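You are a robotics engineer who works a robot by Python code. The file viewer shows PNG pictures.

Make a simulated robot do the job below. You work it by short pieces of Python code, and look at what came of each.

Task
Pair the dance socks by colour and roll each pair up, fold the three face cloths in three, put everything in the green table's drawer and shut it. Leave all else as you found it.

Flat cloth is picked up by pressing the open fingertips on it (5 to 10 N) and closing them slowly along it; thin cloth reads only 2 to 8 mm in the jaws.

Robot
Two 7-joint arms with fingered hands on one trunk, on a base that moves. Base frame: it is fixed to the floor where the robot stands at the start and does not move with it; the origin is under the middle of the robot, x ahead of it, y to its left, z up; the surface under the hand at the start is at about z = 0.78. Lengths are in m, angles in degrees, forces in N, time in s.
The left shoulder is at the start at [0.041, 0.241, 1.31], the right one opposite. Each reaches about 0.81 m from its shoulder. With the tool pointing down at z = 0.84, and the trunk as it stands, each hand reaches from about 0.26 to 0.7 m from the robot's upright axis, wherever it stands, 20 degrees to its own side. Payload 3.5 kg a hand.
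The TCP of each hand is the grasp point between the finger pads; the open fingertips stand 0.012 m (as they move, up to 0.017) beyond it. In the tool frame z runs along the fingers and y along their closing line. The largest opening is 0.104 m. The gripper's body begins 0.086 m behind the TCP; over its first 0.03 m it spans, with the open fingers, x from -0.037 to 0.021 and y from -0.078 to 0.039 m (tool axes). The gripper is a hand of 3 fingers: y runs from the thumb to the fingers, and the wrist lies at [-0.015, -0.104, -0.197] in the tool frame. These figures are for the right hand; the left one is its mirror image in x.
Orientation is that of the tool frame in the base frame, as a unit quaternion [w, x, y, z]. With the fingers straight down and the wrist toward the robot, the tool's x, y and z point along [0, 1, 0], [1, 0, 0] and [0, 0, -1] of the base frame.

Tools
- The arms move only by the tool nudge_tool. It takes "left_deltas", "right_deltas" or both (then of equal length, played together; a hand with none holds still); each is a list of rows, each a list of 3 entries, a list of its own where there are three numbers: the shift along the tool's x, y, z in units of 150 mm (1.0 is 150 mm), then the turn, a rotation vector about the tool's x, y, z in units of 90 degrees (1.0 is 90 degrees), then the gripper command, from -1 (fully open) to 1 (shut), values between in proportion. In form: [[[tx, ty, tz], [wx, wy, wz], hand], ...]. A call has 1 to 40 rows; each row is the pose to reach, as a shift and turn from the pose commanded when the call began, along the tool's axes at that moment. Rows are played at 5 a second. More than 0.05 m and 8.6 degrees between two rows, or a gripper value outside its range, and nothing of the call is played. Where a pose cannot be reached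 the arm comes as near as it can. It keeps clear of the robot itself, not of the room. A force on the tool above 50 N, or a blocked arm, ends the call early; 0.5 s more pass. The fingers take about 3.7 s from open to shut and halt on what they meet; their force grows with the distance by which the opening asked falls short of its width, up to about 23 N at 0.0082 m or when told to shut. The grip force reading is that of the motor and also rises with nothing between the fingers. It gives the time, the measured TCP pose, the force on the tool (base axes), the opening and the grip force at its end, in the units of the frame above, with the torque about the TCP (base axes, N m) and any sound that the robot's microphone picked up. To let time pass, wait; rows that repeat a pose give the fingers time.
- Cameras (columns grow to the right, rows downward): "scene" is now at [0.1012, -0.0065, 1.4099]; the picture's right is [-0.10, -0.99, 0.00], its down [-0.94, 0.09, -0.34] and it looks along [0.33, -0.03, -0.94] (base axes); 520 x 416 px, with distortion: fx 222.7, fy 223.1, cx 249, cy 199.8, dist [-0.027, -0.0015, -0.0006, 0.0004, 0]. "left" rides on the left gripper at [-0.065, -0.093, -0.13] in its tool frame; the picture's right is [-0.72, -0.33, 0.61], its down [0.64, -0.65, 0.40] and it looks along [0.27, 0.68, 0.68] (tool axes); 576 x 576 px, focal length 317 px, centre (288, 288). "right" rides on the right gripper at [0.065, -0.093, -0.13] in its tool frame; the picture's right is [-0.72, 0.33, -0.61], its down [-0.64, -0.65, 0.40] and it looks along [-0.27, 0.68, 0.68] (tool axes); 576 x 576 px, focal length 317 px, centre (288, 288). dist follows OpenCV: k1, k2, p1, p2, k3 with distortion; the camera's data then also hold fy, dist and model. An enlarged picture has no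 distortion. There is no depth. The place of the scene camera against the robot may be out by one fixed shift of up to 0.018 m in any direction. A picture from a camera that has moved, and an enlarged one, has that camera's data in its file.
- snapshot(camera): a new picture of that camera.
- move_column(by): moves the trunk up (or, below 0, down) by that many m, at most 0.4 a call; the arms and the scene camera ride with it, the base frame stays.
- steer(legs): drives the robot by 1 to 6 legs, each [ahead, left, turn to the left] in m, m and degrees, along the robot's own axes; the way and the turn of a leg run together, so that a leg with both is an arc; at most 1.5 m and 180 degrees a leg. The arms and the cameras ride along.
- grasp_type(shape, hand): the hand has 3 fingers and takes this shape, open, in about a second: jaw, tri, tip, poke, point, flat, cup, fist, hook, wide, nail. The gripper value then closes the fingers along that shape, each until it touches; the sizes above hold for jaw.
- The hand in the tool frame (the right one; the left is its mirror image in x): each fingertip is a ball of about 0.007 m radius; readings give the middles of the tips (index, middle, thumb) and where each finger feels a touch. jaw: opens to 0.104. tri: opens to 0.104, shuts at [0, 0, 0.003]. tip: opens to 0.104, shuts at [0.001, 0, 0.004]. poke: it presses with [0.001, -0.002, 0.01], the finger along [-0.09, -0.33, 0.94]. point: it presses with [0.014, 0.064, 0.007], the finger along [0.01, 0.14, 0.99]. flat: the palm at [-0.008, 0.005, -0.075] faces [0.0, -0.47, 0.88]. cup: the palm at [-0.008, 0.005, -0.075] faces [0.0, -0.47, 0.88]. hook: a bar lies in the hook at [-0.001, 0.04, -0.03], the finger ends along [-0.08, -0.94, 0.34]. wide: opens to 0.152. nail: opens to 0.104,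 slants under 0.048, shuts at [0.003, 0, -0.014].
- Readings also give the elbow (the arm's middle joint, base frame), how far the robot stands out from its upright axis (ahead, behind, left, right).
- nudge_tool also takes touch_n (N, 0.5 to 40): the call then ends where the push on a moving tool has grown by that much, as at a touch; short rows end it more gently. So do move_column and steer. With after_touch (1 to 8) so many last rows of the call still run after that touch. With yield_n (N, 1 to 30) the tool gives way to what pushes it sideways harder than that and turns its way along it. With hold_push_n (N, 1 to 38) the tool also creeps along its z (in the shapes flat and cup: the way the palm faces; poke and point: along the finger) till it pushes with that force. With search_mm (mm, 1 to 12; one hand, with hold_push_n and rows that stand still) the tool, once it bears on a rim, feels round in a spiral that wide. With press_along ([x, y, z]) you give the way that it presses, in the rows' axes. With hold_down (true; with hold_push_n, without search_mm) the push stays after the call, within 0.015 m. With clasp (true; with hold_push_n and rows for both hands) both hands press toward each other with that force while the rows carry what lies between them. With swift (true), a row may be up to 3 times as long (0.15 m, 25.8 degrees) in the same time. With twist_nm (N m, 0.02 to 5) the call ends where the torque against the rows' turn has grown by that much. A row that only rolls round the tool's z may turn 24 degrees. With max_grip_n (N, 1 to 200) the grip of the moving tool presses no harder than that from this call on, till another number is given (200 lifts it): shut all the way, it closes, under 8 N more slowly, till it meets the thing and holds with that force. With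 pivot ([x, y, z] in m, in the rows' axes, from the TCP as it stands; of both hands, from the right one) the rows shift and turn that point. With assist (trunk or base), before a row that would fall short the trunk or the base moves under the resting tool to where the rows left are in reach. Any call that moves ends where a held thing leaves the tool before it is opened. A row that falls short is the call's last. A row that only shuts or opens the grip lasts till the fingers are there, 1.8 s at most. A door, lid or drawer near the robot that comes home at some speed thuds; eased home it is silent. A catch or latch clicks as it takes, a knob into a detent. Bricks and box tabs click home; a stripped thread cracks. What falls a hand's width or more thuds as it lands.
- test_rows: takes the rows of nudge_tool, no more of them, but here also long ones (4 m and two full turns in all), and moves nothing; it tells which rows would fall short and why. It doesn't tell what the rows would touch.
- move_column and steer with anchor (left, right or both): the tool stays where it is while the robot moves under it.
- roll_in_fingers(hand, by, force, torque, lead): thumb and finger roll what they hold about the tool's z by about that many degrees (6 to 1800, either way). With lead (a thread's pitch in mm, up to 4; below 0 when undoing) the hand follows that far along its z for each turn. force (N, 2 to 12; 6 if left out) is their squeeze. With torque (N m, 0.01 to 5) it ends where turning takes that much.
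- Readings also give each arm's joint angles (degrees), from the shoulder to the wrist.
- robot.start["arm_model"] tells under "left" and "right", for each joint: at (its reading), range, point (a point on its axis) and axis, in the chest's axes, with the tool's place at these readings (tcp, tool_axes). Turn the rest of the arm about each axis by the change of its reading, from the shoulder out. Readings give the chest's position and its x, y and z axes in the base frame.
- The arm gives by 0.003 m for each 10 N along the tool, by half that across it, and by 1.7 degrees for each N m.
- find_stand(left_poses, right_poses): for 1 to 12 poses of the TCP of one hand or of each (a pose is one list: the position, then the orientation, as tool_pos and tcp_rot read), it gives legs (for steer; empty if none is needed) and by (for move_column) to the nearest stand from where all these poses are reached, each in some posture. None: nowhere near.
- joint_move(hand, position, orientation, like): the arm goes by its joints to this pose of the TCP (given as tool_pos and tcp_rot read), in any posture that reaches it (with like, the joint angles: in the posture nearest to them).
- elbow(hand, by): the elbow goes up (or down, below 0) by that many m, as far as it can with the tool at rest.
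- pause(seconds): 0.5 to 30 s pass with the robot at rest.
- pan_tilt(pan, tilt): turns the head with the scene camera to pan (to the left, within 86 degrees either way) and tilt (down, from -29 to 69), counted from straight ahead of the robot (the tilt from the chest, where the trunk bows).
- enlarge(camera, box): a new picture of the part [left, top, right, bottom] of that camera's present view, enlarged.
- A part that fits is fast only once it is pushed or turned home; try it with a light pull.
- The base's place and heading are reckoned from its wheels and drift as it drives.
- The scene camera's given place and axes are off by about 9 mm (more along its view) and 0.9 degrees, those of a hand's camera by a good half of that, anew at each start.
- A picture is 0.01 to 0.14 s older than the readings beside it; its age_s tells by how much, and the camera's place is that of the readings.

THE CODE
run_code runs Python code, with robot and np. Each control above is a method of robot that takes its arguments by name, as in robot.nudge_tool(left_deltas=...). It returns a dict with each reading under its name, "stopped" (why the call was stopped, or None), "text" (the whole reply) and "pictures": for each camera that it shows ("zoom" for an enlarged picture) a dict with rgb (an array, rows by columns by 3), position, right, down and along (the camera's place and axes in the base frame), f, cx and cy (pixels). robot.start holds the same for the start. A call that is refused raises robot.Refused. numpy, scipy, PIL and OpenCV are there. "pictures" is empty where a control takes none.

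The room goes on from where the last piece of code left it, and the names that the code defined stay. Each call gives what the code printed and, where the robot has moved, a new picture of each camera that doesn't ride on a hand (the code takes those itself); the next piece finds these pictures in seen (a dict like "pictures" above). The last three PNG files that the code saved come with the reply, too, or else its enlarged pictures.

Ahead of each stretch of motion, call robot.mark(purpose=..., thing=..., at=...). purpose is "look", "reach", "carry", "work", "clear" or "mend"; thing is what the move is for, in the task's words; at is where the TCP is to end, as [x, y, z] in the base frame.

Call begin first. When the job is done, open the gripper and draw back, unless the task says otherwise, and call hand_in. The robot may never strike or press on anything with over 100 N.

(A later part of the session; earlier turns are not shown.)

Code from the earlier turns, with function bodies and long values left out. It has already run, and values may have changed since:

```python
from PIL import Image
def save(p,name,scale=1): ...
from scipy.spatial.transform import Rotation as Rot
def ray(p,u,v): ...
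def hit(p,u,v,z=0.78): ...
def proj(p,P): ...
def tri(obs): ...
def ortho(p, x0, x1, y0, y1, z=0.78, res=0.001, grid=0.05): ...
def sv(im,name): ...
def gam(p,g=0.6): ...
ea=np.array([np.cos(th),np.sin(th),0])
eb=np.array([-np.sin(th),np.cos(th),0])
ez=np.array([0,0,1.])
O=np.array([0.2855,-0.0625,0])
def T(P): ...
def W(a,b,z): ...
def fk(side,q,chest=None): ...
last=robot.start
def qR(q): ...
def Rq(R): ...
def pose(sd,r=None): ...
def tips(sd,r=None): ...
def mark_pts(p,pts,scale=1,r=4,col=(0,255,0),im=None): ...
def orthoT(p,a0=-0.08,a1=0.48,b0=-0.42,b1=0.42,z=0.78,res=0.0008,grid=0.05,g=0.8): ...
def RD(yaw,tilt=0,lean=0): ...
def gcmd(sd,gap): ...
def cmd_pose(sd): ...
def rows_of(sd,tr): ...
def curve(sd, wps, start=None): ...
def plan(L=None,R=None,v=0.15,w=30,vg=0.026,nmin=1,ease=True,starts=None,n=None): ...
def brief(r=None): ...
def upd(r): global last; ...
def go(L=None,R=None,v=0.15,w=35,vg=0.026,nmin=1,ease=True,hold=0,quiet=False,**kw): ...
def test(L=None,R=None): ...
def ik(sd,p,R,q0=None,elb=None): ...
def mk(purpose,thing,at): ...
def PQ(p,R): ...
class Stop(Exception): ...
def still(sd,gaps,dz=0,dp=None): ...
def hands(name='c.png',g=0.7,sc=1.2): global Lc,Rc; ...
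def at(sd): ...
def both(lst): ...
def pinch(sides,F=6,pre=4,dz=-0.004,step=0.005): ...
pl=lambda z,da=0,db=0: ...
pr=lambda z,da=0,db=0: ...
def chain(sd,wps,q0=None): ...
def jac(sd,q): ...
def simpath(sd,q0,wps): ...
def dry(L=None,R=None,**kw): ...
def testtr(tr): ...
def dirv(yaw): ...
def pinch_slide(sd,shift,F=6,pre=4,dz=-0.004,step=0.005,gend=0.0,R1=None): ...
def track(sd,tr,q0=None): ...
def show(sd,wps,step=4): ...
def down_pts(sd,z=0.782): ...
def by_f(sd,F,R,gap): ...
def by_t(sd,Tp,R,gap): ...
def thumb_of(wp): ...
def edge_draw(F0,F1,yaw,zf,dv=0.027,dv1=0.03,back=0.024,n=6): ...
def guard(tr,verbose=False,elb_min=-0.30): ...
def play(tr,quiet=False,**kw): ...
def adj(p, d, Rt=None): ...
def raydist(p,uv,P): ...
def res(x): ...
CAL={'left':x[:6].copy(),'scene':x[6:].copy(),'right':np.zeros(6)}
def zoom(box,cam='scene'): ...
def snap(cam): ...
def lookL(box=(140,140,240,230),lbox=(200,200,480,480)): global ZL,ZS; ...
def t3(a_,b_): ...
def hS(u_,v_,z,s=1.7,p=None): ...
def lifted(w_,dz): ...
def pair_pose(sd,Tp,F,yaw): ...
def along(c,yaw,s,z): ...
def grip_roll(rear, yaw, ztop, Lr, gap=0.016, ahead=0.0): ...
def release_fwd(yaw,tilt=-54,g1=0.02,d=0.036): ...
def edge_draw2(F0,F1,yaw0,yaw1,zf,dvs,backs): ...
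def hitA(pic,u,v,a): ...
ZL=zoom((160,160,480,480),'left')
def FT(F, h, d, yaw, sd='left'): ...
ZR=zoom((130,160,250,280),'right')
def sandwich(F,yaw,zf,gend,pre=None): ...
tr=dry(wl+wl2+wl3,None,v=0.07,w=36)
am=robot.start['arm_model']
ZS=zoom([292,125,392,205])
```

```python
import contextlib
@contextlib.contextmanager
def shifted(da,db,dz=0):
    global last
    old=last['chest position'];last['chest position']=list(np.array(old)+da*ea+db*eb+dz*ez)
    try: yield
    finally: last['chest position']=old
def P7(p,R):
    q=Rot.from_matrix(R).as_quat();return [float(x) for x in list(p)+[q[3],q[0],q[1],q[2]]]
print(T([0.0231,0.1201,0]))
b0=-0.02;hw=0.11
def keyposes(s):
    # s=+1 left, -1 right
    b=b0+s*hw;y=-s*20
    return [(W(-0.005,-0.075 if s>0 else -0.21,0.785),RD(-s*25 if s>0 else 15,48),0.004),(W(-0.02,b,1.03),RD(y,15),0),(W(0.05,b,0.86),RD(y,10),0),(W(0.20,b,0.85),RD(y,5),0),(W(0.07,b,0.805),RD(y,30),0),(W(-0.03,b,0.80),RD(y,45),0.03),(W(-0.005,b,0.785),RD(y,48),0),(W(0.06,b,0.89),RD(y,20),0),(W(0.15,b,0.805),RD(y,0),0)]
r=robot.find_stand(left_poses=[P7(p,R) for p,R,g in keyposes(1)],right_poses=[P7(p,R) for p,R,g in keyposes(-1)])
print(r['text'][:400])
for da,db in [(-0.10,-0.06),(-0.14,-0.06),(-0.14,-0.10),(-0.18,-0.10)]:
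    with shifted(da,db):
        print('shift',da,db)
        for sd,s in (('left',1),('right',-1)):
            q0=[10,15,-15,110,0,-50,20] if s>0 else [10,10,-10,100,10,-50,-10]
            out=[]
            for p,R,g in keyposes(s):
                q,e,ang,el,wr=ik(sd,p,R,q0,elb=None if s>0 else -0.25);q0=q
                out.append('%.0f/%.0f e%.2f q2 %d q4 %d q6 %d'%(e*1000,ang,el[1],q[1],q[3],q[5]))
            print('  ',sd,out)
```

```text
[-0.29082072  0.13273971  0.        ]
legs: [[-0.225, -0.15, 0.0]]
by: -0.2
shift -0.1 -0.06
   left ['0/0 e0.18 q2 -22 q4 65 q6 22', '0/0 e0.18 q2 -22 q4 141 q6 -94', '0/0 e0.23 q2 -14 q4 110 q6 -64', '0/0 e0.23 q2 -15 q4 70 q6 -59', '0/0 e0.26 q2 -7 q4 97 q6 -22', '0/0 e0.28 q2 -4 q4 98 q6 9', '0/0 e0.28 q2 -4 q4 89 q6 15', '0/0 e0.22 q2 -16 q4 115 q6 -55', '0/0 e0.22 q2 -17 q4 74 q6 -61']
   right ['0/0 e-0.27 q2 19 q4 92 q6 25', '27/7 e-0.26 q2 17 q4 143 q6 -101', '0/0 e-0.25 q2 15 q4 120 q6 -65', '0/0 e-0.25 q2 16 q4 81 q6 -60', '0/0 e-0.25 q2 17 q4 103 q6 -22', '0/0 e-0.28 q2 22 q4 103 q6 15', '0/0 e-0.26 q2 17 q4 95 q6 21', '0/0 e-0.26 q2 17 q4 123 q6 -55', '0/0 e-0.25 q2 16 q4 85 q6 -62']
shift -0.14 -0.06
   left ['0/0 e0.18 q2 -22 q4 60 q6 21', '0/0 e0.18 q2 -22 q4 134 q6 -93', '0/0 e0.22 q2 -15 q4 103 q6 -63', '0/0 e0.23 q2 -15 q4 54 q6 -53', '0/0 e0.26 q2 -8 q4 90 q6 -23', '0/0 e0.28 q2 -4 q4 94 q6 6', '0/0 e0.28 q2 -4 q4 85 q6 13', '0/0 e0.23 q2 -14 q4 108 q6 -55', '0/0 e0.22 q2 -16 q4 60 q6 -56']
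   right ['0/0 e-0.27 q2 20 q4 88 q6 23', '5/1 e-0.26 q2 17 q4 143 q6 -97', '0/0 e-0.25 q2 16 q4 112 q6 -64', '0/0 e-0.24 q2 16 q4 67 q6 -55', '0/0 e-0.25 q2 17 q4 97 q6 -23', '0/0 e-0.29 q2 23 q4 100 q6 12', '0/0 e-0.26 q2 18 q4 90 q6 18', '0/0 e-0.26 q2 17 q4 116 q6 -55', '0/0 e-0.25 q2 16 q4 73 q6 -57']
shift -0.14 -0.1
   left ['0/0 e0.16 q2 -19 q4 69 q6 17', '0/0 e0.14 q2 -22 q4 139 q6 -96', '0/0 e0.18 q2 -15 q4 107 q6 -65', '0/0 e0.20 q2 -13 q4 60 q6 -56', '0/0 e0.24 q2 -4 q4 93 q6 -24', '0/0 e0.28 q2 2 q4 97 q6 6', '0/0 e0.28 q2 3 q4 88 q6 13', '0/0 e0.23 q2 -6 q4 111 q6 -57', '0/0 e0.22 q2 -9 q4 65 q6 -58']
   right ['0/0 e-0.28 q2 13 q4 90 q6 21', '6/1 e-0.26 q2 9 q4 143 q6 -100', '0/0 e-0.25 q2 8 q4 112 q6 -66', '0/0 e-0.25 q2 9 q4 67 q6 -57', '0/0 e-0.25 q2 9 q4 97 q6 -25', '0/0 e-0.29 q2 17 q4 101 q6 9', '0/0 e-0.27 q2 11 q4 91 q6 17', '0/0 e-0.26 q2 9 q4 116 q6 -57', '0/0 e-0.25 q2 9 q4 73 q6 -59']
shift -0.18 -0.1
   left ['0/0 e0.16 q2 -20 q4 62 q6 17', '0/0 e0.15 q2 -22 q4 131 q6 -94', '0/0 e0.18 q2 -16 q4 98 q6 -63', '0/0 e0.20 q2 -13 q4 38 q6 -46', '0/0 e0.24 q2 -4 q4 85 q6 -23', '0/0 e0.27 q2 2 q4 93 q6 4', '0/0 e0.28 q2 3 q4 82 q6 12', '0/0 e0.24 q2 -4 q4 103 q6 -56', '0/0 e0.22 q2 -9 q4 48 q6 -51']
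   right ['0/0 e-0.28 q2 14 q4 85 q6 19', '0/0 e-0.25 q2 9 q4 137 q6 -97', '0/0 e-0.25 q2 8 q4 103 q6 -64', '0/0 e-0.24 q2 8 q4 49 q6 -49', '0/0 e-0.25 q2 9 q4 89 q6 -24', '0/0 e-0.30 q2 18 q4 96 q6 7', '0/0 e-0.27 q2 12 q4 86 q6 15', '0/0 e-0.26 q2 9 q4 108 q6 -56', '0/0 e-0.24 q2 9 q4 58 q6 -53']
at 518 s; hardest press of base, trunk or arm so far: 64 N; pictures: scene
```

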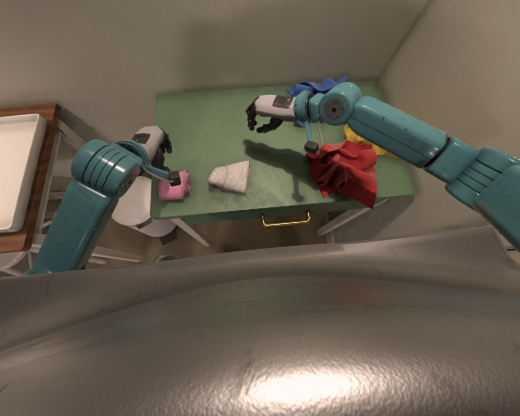

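```python
def ispic(v): return isinstance(v,dict) and 'rgb' in v and 'along' in v
out=[]
for k,v in list(globals().items()):
    if ispic(v): out.append((k,np.round(v['along'],2).tolist(),np.round(v['position'],2).tolist(),round(v['f'])))
    elif isinstance(v,dict):
        for k2,v2 in v.items():
            if ispic(v2): out.append((k+'.'+str(k2),np.round(v2['along'],2).tolist(),np.round(v2['position'],2).tolist(),round(v2['f'])))
for o in out: print(o)
st=robot.start['pictures']
ims=[np.asarray(Image.fromarray(np.asarray(st[k]['rgb'])).resize((520,416 if k=='scene' else 520))) for k in st]
H=max(i.shape[0] for i in ims)
sv(np.hstack([np.pad(i,((0,H-i.shape[0]),(0,0),(0,0))) for i in ims]),'a.png')
hands()
```

```text
('seen.scene', [0.32, -0.09, -0.94], [0.14, 0.09, 1.35], 223)
('L0', [0.68, 0.27, -0.68], [0.44, -0.01, 1.13], 317)
('R0', [0.68, -0.27, -0.68], [0.38, -0.26, 0.97], 317)
('Z0', [0.33, -0.03, -0.94], [0.1, -0.01, 1.41], 420)
('Z1', [0.33, -0.03, -0.94], [0.1, -0.01, 1.41], 610)
('A', [0.32, -0.09, -0.94], [0.14, 0.09, 1.35], 576)
('A0', [0.33, -0.03, -0.94], [0.1, -0.01, 1.41], 764)
('B0', [0.33, -0.03, -0.94], [0.1, -0.01, 1.41], 568)
('A1', [0.32, -0.09, -0.94], [0.16, 0.09, 1.29], 362)
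('L1', [0.73, -0.13, -0.67], [0.44, 0.1, 1.01], 317)
('R1', [0.69, -0.25, -0.68], [0.32, -0.18, 0.94], 317)
('L2', [0.42, -0.6, -0.68], [0.52, 0.05, 0.94], 317)
('R2', [0.63, 0.38, -0.68], [0.31, -0.02, 0.94], 317)
('A2', [0.32, -0.09, -0.94], [0.16, 0.09, 1.29], 362)
('Lc', [0.9, -0.23, -0.38], [0.19, 0.25, 0.9], 317)
('Rc', [0.72, -0.15, -0.68], [0.33, -0.08, 1.0], 317)
('R3', [0.62, 0.39, -0.68], [0.27, 0.06, 0.96], 317)
('ZL', [0.78, 0.11, -0.62], [0.34, 0.18, 1.0], 537)
('ZS', [0.32, -0.09, -0.94], [0.14, 0.09, 1.35], 1136)
('a_', [0.77, 0.49, -0.4], [0.36, -0.09, 0.95], 317)
('b_', [0.73, 0.05, -0.68], [0.38, 0.11, 1.01], 317)
('Z', [0.32, -0.09, -0.94], [0.14, 0.09, 1.35], 390)
('Z2', [0.32, -0.09, -0.94], [0.14, 0.09, 1.35], 709)
('ZR', [0.77, 0.49, -0.4], [0.36, -0.09, 0.95], 1522)
('ZL2', [0.84, -0.29, -0.46], [0.25, 0.18, 0.92], 1522)
('ZS2', [0.32, -0.09, -0.94], [0.14, 0.09, 1.35], 3058)
('ZR2', [0.72, 0.64, -0.28], [0.39, -0.04, 0.92], 1305)
at 518 s; hardest press of base, trunk or arm so far: 64 N; pictures: a.png, c.png
```

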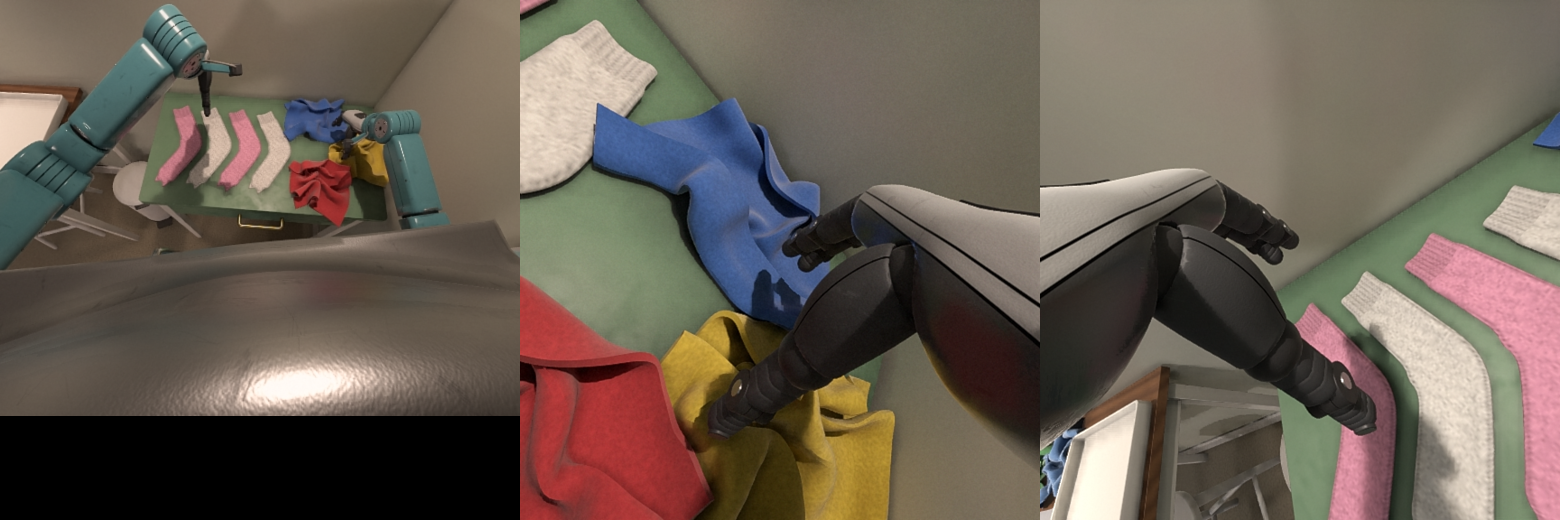

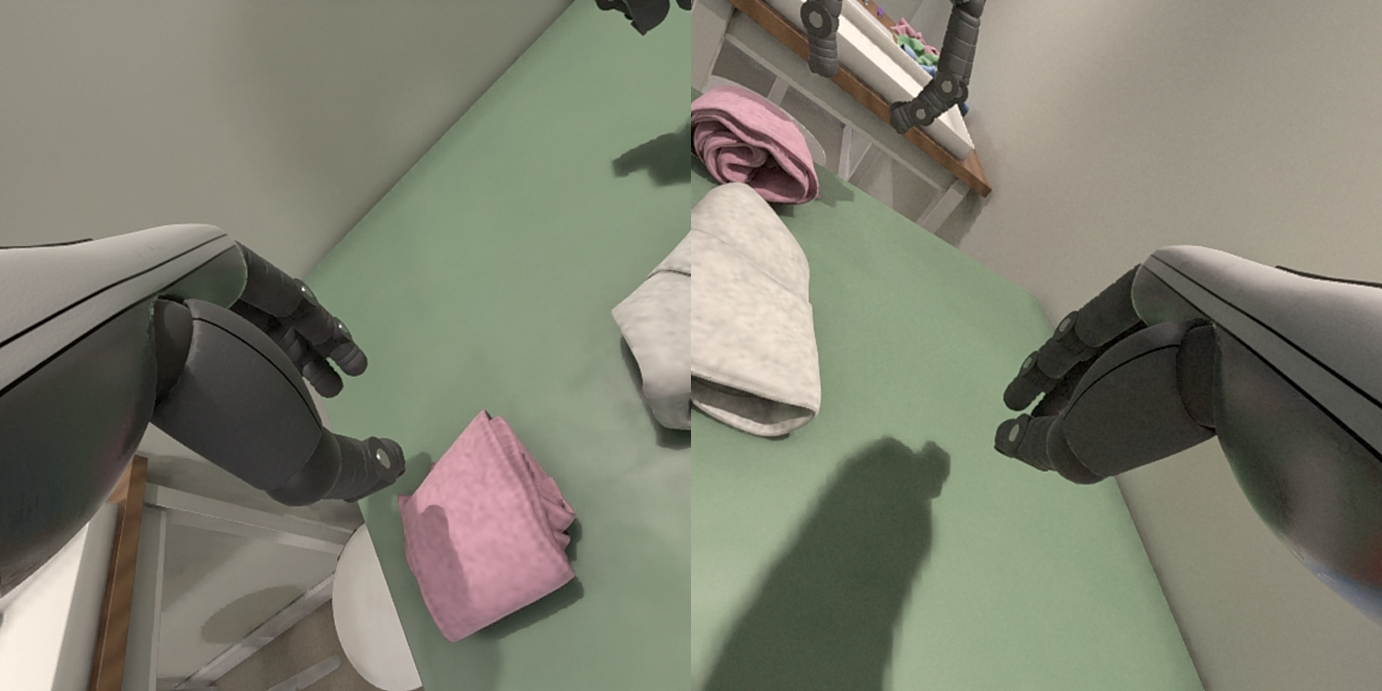

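```python
Rl=RD(-12,8)
Lw=[(W(0.10,0.20,0.872),RD(-8,7),0.026),(W(0.090,0.140,0.835),Rl,0.022)]
Rw=[(W(0.18,-0.03,0.895),RD(35,28),0.02),(W(0.135,-0.105,0.89),RD(12,40),0.04)]
tr=dry(Lw,Rw,v=0.15);testtr(tr)
o=track('right',tr['right']);print(o[-1])
```

```text
left n 10 elbow b 0.39..0.48 zmin 0.95 wrist amax -0.01 bmin 0.18 zmin 1.02 cam zmin 0.951 err 0.000 qmin [  7   8 -50 114 -20 -83  36] qmax [  9  24 -30 129  -2 -74  39]
right n 10 elbow b -0.31..-0.23 zmin 0.99 wrist amax 0.12 bmin -0.16 zmin 0.97 cam zmin 0.930 err 0.000 qmin [-22  24 -57  97   5 -30 -20] qmax [ 39  46  -4 123  66 -16  15]
Traceback (most recent call last):
  File "code192", line 4, in <module>
    tr=dry(Lw,Rw,v=0.15);testtr(tr)
  File "code26", line 17, in dry
    tr=plan(L,R,**kw);guard(tr,True);return tr
                      ~~~~~^^^^^^^^^
  File "code41", line 10, in guard
    raise Stop('guard %s: elbow b %.3f..%.3f wrist b %.3f a %.3f cam %s'%(sd,eb_,ebm,wr[:,1].min(),wr[:,0].max(),cam.min(0)))
Stop: guard right: elbow b -0.313..-0.230 wrist b -0.163 a 0.121 cam [-0.02993593 -0.07360608  0.92980653]
at 518 s; hardest press of base, trunk or arm so far: 64 N; pictures: none, as the robot has not moved
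```

```python
mk('reach','red face cloth',W(0.135,-0.105,0.89))
r=upd(robot.elbow(hand='right',by=-0.06));brief()
tr=dry(Lw,Rw,v=0.15);testtr(tr)
o=track('right',tr['right']);print(o[-1])
```

```text
t 519.3 stopped: None
  l T [0.1172 0.302  0.8788] yaw -2 zt [ 0.09 -0.01 -1.  ] F [-0.3, 1.2, 1.1] gap 0.037 gf 0.1 elb [-0.21  0.49  0.97] q [7, 25, -28, 129, 0, -81, 36]
  r T [0.2002 0.0701 0.8646] yaw 60 zt [ 0.17  0.3  -0.94] F [0.4, 0.6, -0.4] gap 0.0038 gf 0.1 elb [-0.11 -0.22  0.99] q [26, 24, -32, 95, 62, -50, -37]
   > hardest press of base, trunk or arm so far: 64 N
   > stops so far: 1
left n 10 elbow b 0.39..0.48 zmin 0.95 wrist amax -0.01 bmin 0.18 zmin 1.02 cam zmin 0.951 err 0.000 qmin [  7   8 -50 114 -20 -83  36] qmax [  9  24 -30 129  -2 -74  39]
right n 10 elbow b -0.25..-0.19 zmin 0.98 wrist amax 0.12 bmin -0.16 zmin 0.97 cam zmin 0.930 err 0.000 qmin [-22  15 -31  97  29 -49 -35] qmax [ 24  30   2 123  60 -18 -14]
every row is in reach
(array([-21.84368946,  15.45305724,   1.67643635, 122.78033473,
        29.18421832, -18.48250253, -14.97740799]), array([-0.34259051, -0.19108745,  0.97791454]), np.float64(1.0246462731849156e-13))
at 519 s; hardest press of base, trunk or arm so far: 64 N; pictures: scene
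```

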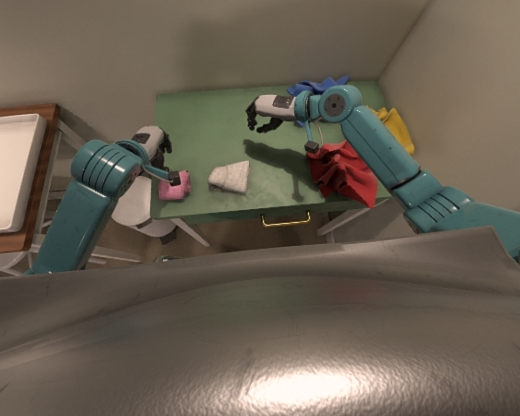

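```python
mk('reach','white pair of socks',W(0.09,0.14,0.806))
play(tr,quiet=True)
go(L=[(W(0.090,0.140,0.800),None,None)],v=0.025,ease=False,touch_n=4)
ZS=zoom([150,120,290,228]);save(gam(ZS,0.7),'a.png',1.6)
```

```text
t 523.8 stopped: stopped in row 7 (left hand): the force on the tool changed by as much as was asked; the commanded pose now lies on the row's line, as far along as the tool got
  l T [0.0906 0.1398 0.8068] yaw -12 zt [ 0.14 -0.02 -0.99] F [-0.2, 0.8, 3.7] gap 0.0241 gf 0.0 elb [-0.19  0.41  0.95] q [11, 12, -54, 109, -20, -71, 46]
  r T [ 0.1348 -0.1047  0.8903] yaw 12 zt [ 0.63  0.14 -0.77] F [0.0, 1.6, -0.7] gap 0.0378 gf 0.0 elb [-0.34 -0.19  0.98] q [-22, 16, 2, 123, 29, -18, -15]
   > left joints allow a turn about the tool's z of: [260.0, -30.0]
   > hardest press of base, trunk or arm so far: 64 N
   > stops so far: 1
   > stopped in row 7 (left hand): the force on the tool changed by as much as was asked; the commanded pose now lies on the row's line, as far along as the tool got
at 524 s; hardest press of base, trunk or arm so far: 64 N; pictures: scene, a.png
```

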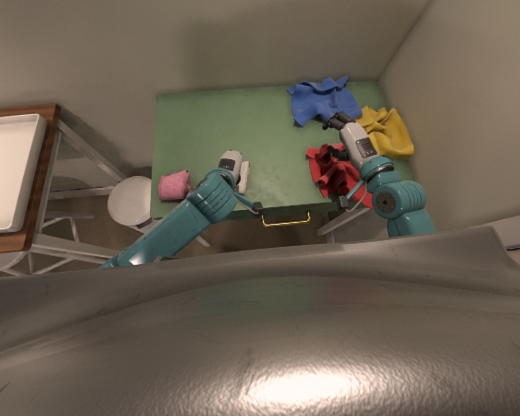

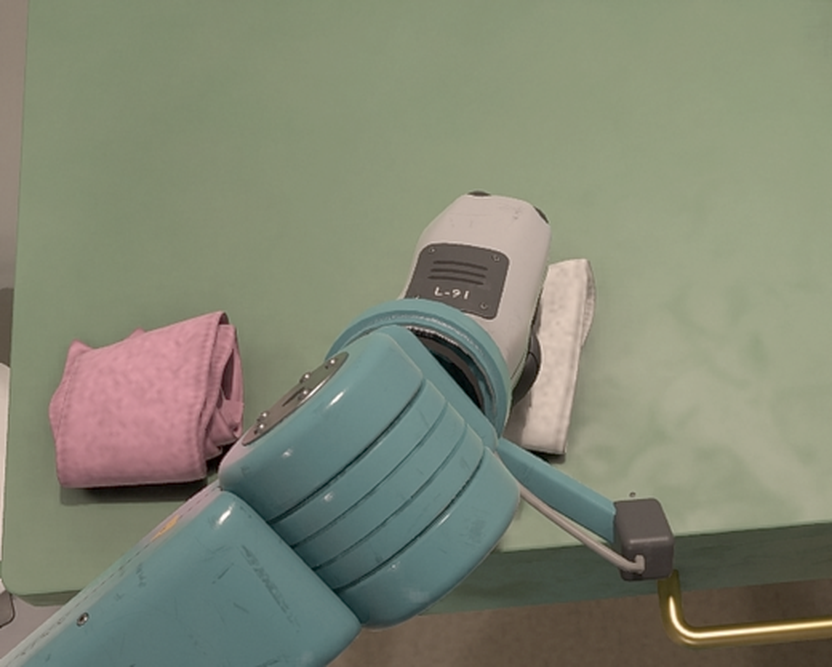

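```python
mk('carry','white pair of socks',W(0.09,0.19,0.806))
p,R=cmd_pose('left')
go(L=[(p-0.001*ez+0.004*eb,R,None),(p-0.001*ez+0.05*eb,R,None)],v=0.05,quiet=True)
mk('clear','white pair of socks',W(0.16,0.09,0.88))
p,R=pose('left')
Lw=[(p+0.035*ez,R,None),(W(0.13,0.15,0.875),RD(-20,18),0.03),(W(0.175,0.085,0.875),RD(-30,35),0.04)]
tr=dry(Lw,None,v=0.13);testtr(tr)
play(tr)
ZS=zoom([140,60,430,240]);sv(orthoT(ZS,res=0.0008),'a.png')
```

```text
left n 9 elbow b 0.42..0.46 zmin 0.96 wrist amax 0.01 bmin 0.20 zmin 0.98 cam zmin 0.928 err 0.000 qmin [  9  14 -54 102 -24 -74  40] qmax [ 18  20 -50 122 -13 -36  45]
every row is in reach
t 528.1 stopped: None
  l T [0.1745 0.0844 0.8748] yaw -30 zt [ 0.5  -0.29 -0.82] F [2.2, 2.0, 0.0] gap 0.0395 gf 0.1 elb [-0.16  0.42  0.96] q [18, 13, -53, 102, -24, -36, 44]
  r T [ 0.135  -0.1047  0.8903] yaw 12 zt [ 0.63  0.14 -0.77] F [-0.2, 1.1, -0.9] gap 0.0378 gf 0.1 elb [-0.34 -0.19  0.98] q [-22, 16, 2, 123, 29, -18, -15]
   > left joints allow a turn about the tool's z of: [320.0, -20.0]
   > hardest press of base, trunk or arm so far: 64 N
   > stops so far: 1
at 528 s; hardest press of base, trunk or arm so far: 64 N; pictures: scene, a.png
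```

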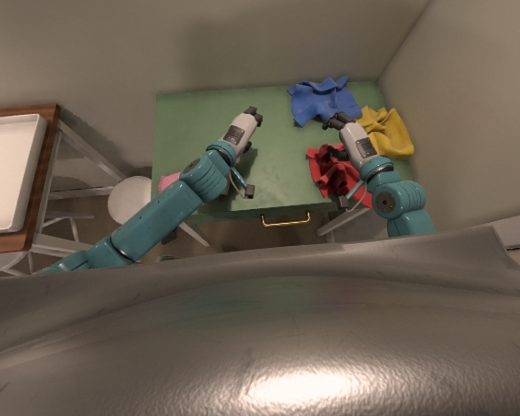

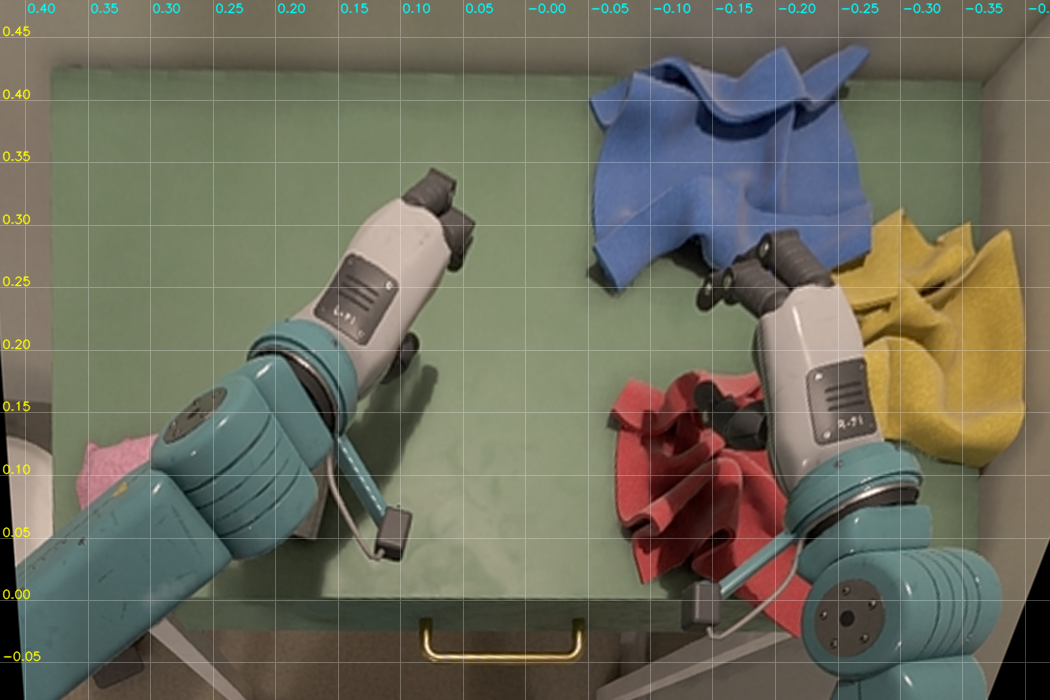

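```python
ZREF=ZS
mk('reach','red face cloth',W(-0.015,-0.185,0.89))
r=upd(robot.steer(legs=[[-0.15,-0.08,0]]));brief();print(r['robot x, y, heading'],r['stands out'])
ZS=zoom([120,20,400,190]);sv(orthoT(ZS,res=0.0008),'a.png');save(gam(ZS,0.7),'b.png',1.7)
```

```text
t 529.9 stopped: None
  l T [0.0228 0.0015 0.8748] yaw -30 zt [ 0.5  -0.29 -0.82] F [1.6, 1.2, 0.6] gap 0.0397 gf 0.1 elb [-0.31  0.34  0.96] q [18, 14, -53, 102, -24, -36, 44]
  r T [-0.0159 -0.1881  0.8904] yaw 12 zt [ 0.63  0.14 -0.77] F [-0.2, 1.1, -0.3] gap 0.0378 gf 0.0 elb [-0.49 -0.28  0.98] q [-22, 16, 2, 123, 29, -18, -15]
   > hardest press of base, trunk or arm so far: 64 N
   > stops so far: 1
[-0.1386, 0.0625, -9.7] [0.51, 0.24, 0.35, 0.38]
at 530 s; hardest press of base, trunk or arm so far: 64 N; pictures: scene, a.png, b.png
```

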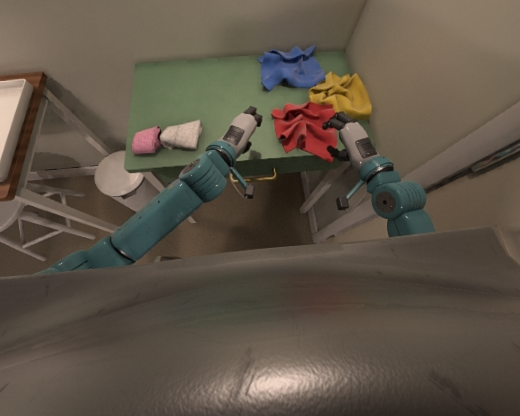

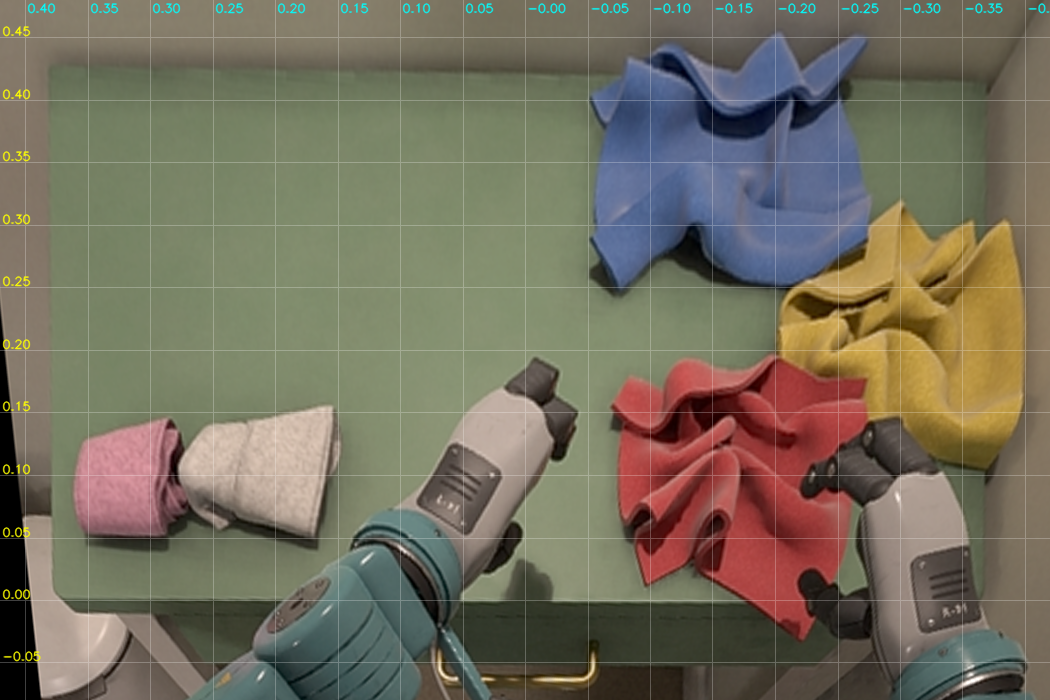

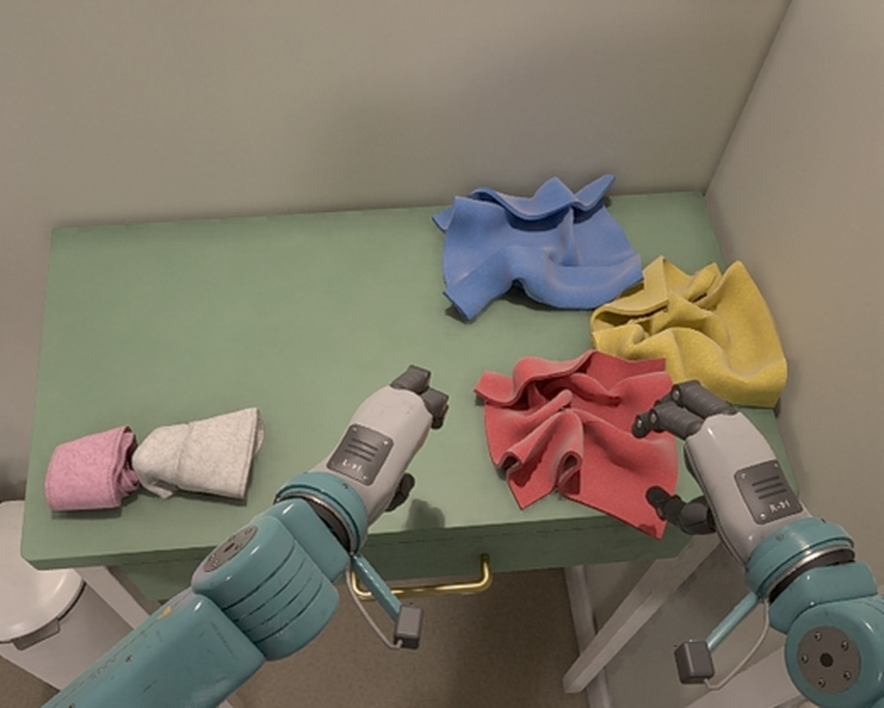

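```python
Zw=zoom([400,100,520,240]);save(gam(Zw,0.7),'a.png',1.6)
print([ (T(Zw['position'])).round(3)])
hands()
ZS=zoom([262,95,352,170]);save(gam(ZS,0.55),'b.png',1.7)
```

```text
[array([-0.325,  0.044,  1.35 ])]
at 530 s; hardest press of base, trunk or arm so far: 64 N; pictures: a.png, c.png, b.png
```

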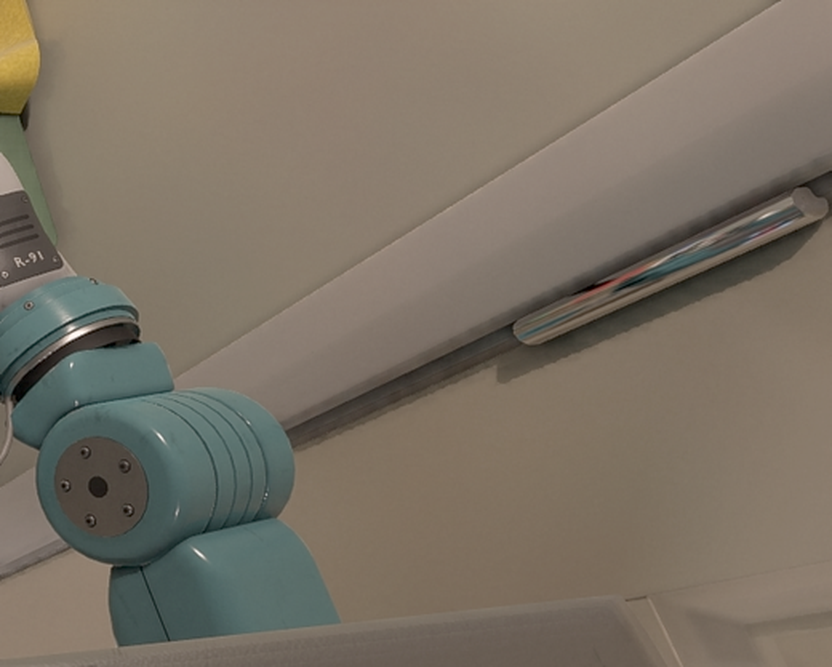

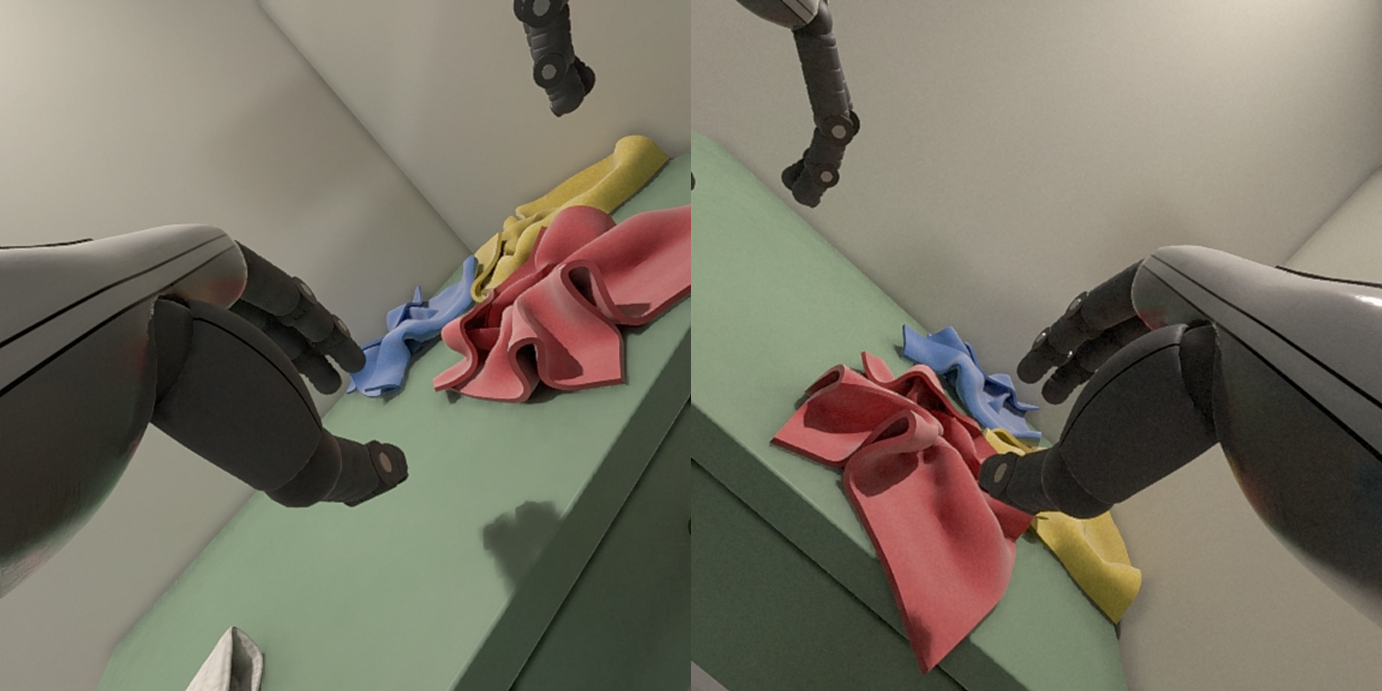

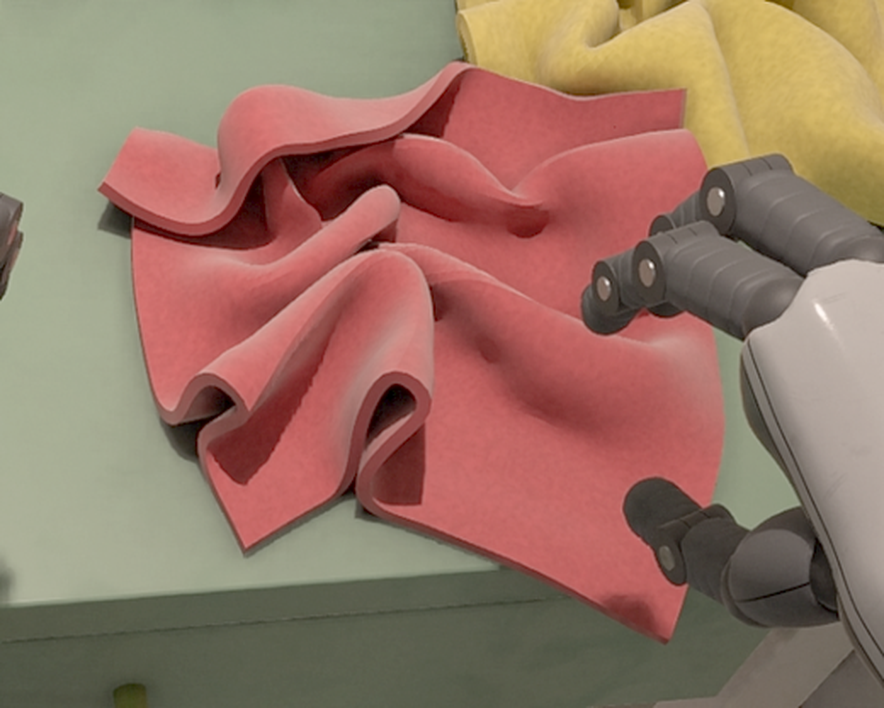

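```python
PL=snap('left');PR=snap('right')
def tT(*obs):
    P,e=tri(list(obs));print(T(P).round(4),np.round(e,4));return T(P)
tT((PL,625/1.2,383/1.2),(PR,81/1.2,442/1.2),(ZS,246/1.7,553/1.7))
tT((PL,625/1.2,383/1.2),(ZS,246/1.7,553/1.7))
tT((PR,81/1.2,442/1.2),(ZS,246/1.7,553/1.7))
tT((PR,236/1.2,673/1.2),(ZS,667/1.7,641/1.7))
# table edge in the pictures
for p,u,v in [(ZS,100/1.7,601/1.7),(ZS,480/1.7,571/1.7),(PL,600/1.2,465/1.2),(PL,500/1.2,608/1.2),(PR,50/1.2,447/1.2),(PR,330/1.2,672/1.2)]:
    print(T(hit(p,u,v,0.7795)).round(4))
print(CAL)
```

```text
[ 0.0084 -0.0996  0.782 ] [0.0021 0.0018 0.003 ]
[ 0.0042 -0.0964  0.7866] [0.002 0.002]
[ 0.0123 -0.0987  0.7787] [0.0017 0.0017]
[-0.0318 -0.2256  0.7786] [0.0029 0.0029]
[-0.0023 -0.0494  0.7795]
[-0.003  -0.1692  0.7795]
[-0.0046 -0.0533  0.7795]
[-0.0024  0.0227  0.7795]
[-0.0029 -0.0949  0.7795]
[ 0.0038 -0.2813  0.7795]
{'left': array([-0.00574655, -0.00198472, -0.00239269, -0.00186711,  0.00584373,
        0.00101831]), 'scene': array([-1.52047120e-03, -1.22047976e-03,  3.15363345e-03, -3.05963525e-03,
       -5.76048574e-05,  1.14540576e-03]), 'right': array([0., 0., 0., 0., 0., 0.])}
at 530 s; hardest press of base, trunk or arm so far: 64 N; pictures: none, as the robot has not moved
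```

```python
O=O-0.004*ea
print(T(pose('left')[0]),T(pose('right')[0]))
yl,yr=-27,13
FL=T(along((0.013,-0.098),-25,0.027,0.79))[:2];FR=T(along((-0.028,-0.224),15,0.030,0.79))[:2]
FR=T(along((-0.028,-0.224),15,0.027,0.79))[:2]
print(FL,FR)
Lw=[FT(W(FL[0]-0.004,FL[1]+0.012,0.835),0.064,0.034,yl,'left'),FT(W(*FL,0.800),0.064,0.034,yl,'left')]
Rw=[FT(W(FR[0],FR[1],0.835),0.060,0.040,yr,'right'),FT(W(*FR,0.800),0.060,0.040,yr,'right')]
for sd,ww in (('left',Lw),('right',Rw)):
    p,R,g=ww[-1];print(sd,T(p).round(3),g,'thumb',T(p+R@np.array([0,-g/2-0.008,0.003])).round(3))
tr=dry(Lw,Rw,v=0.1);testtr(tr)
```

```text
[0.02679908 0.00150071 0.8748    ] [-0.01192777 -0.1880788   0.8904    ]
[ 0.03747031 -0.10941069] [-0.00192    -0.21701189]
left [ 0.007 -0.096  0.786] 0.05717068372797376 thumb [-0.021 -0.082  0.767]
right [-0.033 -0.222  0.783] 0.05681102550927978 thumb [-0.061 -0.228  0.761]
left n 9 elbow b 0.22..0.33 zmin 0.96 wrist amax -0.14 bmin 0.00 zmin 0.91 cam zmin 0.858 err 0.000 qmin [ 16  -8 -56  72 -45 -40  44] qmax [ 17  12 -54 101 -25 -32  56]
right n 9 elbow b -0.33..-0.28 zmin 0.98 wrist amax -0.21 bmin -0.28 zmin 0.89 cam zmin 0.840 err 0.000 qmin [-24  17  -6 103  30 -18 -15] qmax [-21  26   2 122  36  -3 -14]
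Traceback (most recent call last):
  File "code199", line 11, in <module>
    tr=dry(Lw,Rw,v=0.1);testtr(tr)
  File "code26", line 17, in dry
    tr=plan(L,R,**kw);guard(tr,True);return tr
                      ~~~~~^^^^^^^^^
  File "code41", line 10, in guard
    raise Stop('guard %s: elbow b %.3f..%.3f wrist b %.3f a %.3f cam %s'%(sd,eb_,ebm,wr[:,1].min(),wr[:,0].max(),cam.min(0)))
Stop: guard right: elbow b -0.325..-0.283 wrist b -0.281 a -0.213 cam [-0.19396124 -0.19201493  0.83985215]
at 530 s; hardest press of base, trunk or arm so far: 64 N; pictures: none, as the robot has not moved
```

```python
yl,yr=-30,4
Lw=[FT(W(FL[0]-0.004,FL[1]+0.012,0.835),0.064,0.034,yl,'left'),FT(W(*FL,0.800),0.064,0.034,yl,'left')]
Rw=[FT(W(FR[0]+0.004,FR[1],0.835),0.060,0.040,yr,'right'),FT(W(FR[0]+0.004,FR[1],0.800),0.060,0.040,yr,'right')]
tr=plan(Lw,Rw,v=0.1)
o=track('right',tr['right']);print(np.array([x[1] for x in o]).round(3))
mk('reach','red face cloth',W(-0.02,-0.22,0.785))
r=upd(robot.elbow(hand='right',by=-0.02));brief()
tr=dry(Lw,Rw,v=0.1);testtr(tr)
```

```text
[[-0.492 -0.276  0.98 ]
 [-0.497 -0.271  0.981]
 [-0.501 -0.265  0.98 ]
 [-0.502 -0.257  0.979]
 [-0.501 -0.247  0.977]
 [-0.499 -0.241  0.974]
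 [-0.494 -0.246  0.974]
 [-0.492 -0.248  0.973]]
t 530.6 stopped: None
  l T [0.0264 0.0016 0.8745] yaw -30 zt [ 0.5  -0.28 -0.82] F [1.6, 0.8, 0.7] gap 0.0397 gf 0.1 elb [-0.31  0.34  0.96] q [18, 14, -53, 102, -24, -36, 44]
  r T [-0.0122 -0.188   0.8902] yaw 12 zt [ 0.63  0.14 -0.77] F [-0.3, 0.6, -1.1] gap 0.0378 gf 0.1 elb [-0.49 -0.25  0.97] q [-21, 10, 5, 123, 40, -22, -29]
   > hardest press of base, trunk or arm so far: 64 N
   > stops so far: 1
left n 8 elbow b 0.23..0.33 zmin 0.96 wrist amax -0.14 bmin 0.01 zmin 0.91 cam zmin 0.858 err 0.000 qmin [ 17  -6 -57  73 -40 -39  44] qmax [ 18  12 -54 101 -25 -31  52]
right n 8 elbow b -0.25..-0.22 zmin 0.97 wrist amax -0.21 bmin -0.25 zmin 0.89 cam zmin 0.840 err 0.000 qmin [-23   4   4 105  36 -22 -32] qmax [-22  10   8 122  40 -10 -29]
every row is in reach
at 531 s; hardest press of base, trunk or arm so far: 64 N; pictures: scene
```

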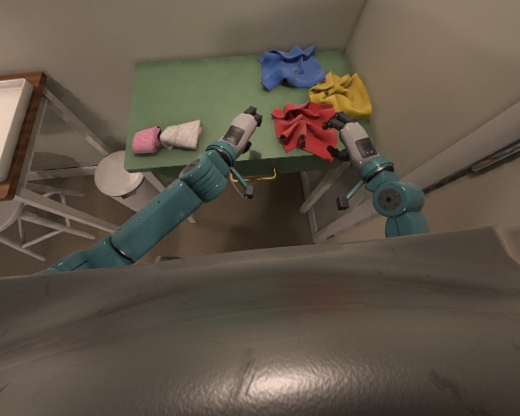

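```python
play(tr)
def hands2(box=(200,200,480,480),g=0.65):
    global ZL,ZR
    ZL=zoom(box,'left');ZR=zoom((576-box[2],box[1],576-box[0],box[3]),'right')
    sv(np.hstack([np.asarray(gam(ZL,g)['rgb']),np.asarray(gam(ZR,g)['rgb'])]),'c.png')
hands2((180,180,500,500))
ZS=zoom([240,95,370,200]);save(gam(ZS,0.6),'a.png',1.7)
for sd in('left','right'): print(sd,[T(x).round(4).tolist() for x in tips(sd)])
```

```text
t 533.3 stopped: None
  l T [ 0.0078 -0.0946  0.7869] yaw -30 zt [ 0.41 -0.23 -0.88] F [1.2, 0.7, 0.4] gap 0.0565 gf 0.1 elb [-0.29  0.25  0.97] q [23, -3, -63, 73, -39, -35, 61]
  r T [-0.0285 -0.2163  0.7834] yaw 4 zt [ 0.55  0.04 -0.83] F [0.3, 1.1, -0.4] gap 0.0556 gf 0.0 elb [-0.49 -0.23  0.97] q [-21, 7, 4, 105, 38, -10, -31]
   > left joints allow a turn about the tool's z of: [120.0, 0.0]
   > right joints allow a turn about the tool's z of: [10.0, -110.0]
   > hardest press of base, trunk or arm so far: 64 N
   > stops so far: 1
left [[0.0336, -0.1175, 0.8009], [0.0427, -0.1014, 0.8002], [-0.0182, -0.0793, 0.7668]]
right [[0.0025, -0.2083, 0.7998], [0.004, -0.2254, 0.8003], [-0.0566, -0.2177, 0.7608]]
at 533 s; hardest press of base, trunk or arm so far: 64 N; pictures: scene, c.png, a.png
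```

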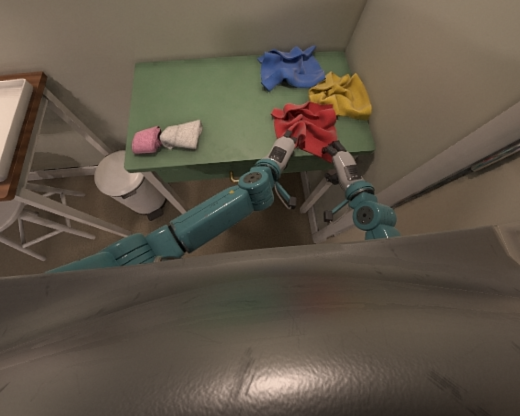

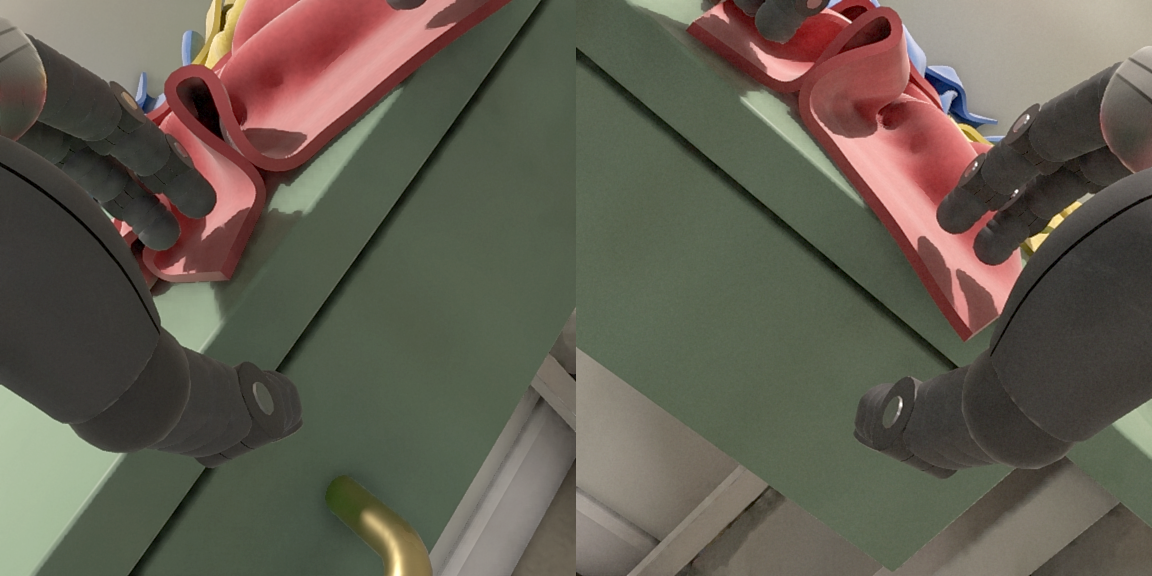

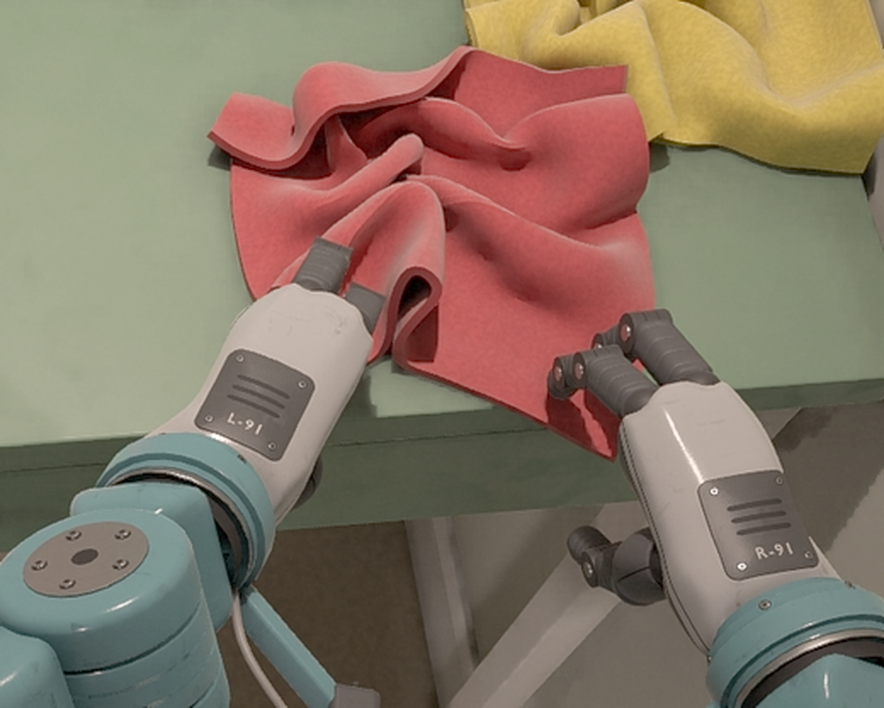

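```python
tT((ZL,228,280),(ZR,111,30));tT((ZR,391,338),(ZS,617/1.7,461/1.7))
Lw=[FT(W(0.036,-0.109,0.787),0.064,0.034,yl,'left')]
Rw=[FT(W(0.004,-0.217,0.787),0.058,0.040,yr,'right')]
go(Lw,Rw,v=0.02,ease=False,touch_n=3.5)
for sd in('left','right'): print(sd,[T(x).round(4).tolist() for x in tips(sd)])
```

```text
[ 0.0138 -0.0995  0.7804] [0. 0.]
[-0.0296 -0.2252  0.7789] [0.0018 0.0018]
t 534.9 stopped: stopped in row 4 (right hand): the force on the tool changed by as much as was asked; the commanded pose now lies on the row's line, as far along as the tool got
  l T [ 0.0062 -0.094   0.7763] yaw -30 zt [ 0.41 -0.24 -0.88] F [1.1, 0.9, 1.4] gap 0.0578 gf 0.1 elb [-0.27  0.25  0.97] q [26, -2, -70, 71, -41, -36, 71]
  r T [-0.0273 -0.2171  0.7736] yaw 4 zt [ 0.57  0.04 -0.82] F [0.1, 1.5, 0.4] gap 0.0556 gf 0.1 elb [-0.49 -0.25  0.97] q [-21, 10, 1, 102, 40, -5, -31]
   > left joints allow a turn about the tool's z of: [120.0, -10.0]
   > right joints allow a turn about the tool's z of: [10.0, -120.0]
   > hardest press of base, trunk or arm so far: 64 N
   > stops so far: 1
   > stopped in row 4 (right hand): the force on the tool changed by as much as was asked; the commanded pose now lies on the row's line, as far along as the tool got
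left [[0.0321, -0.1168, 0.7906], [0.0412, -0.1008, 0.7896], [-0.0203, -0.0795, 0.7562]]
right [[0.003, -0.2083, 0.7907], [0.0038, -0.2262, 0.791], [-0.0549, -0.2185, 0.7505]]
at 535 s; hardest press of base, trunk or arm so far: 64 N; pictures: scene
```

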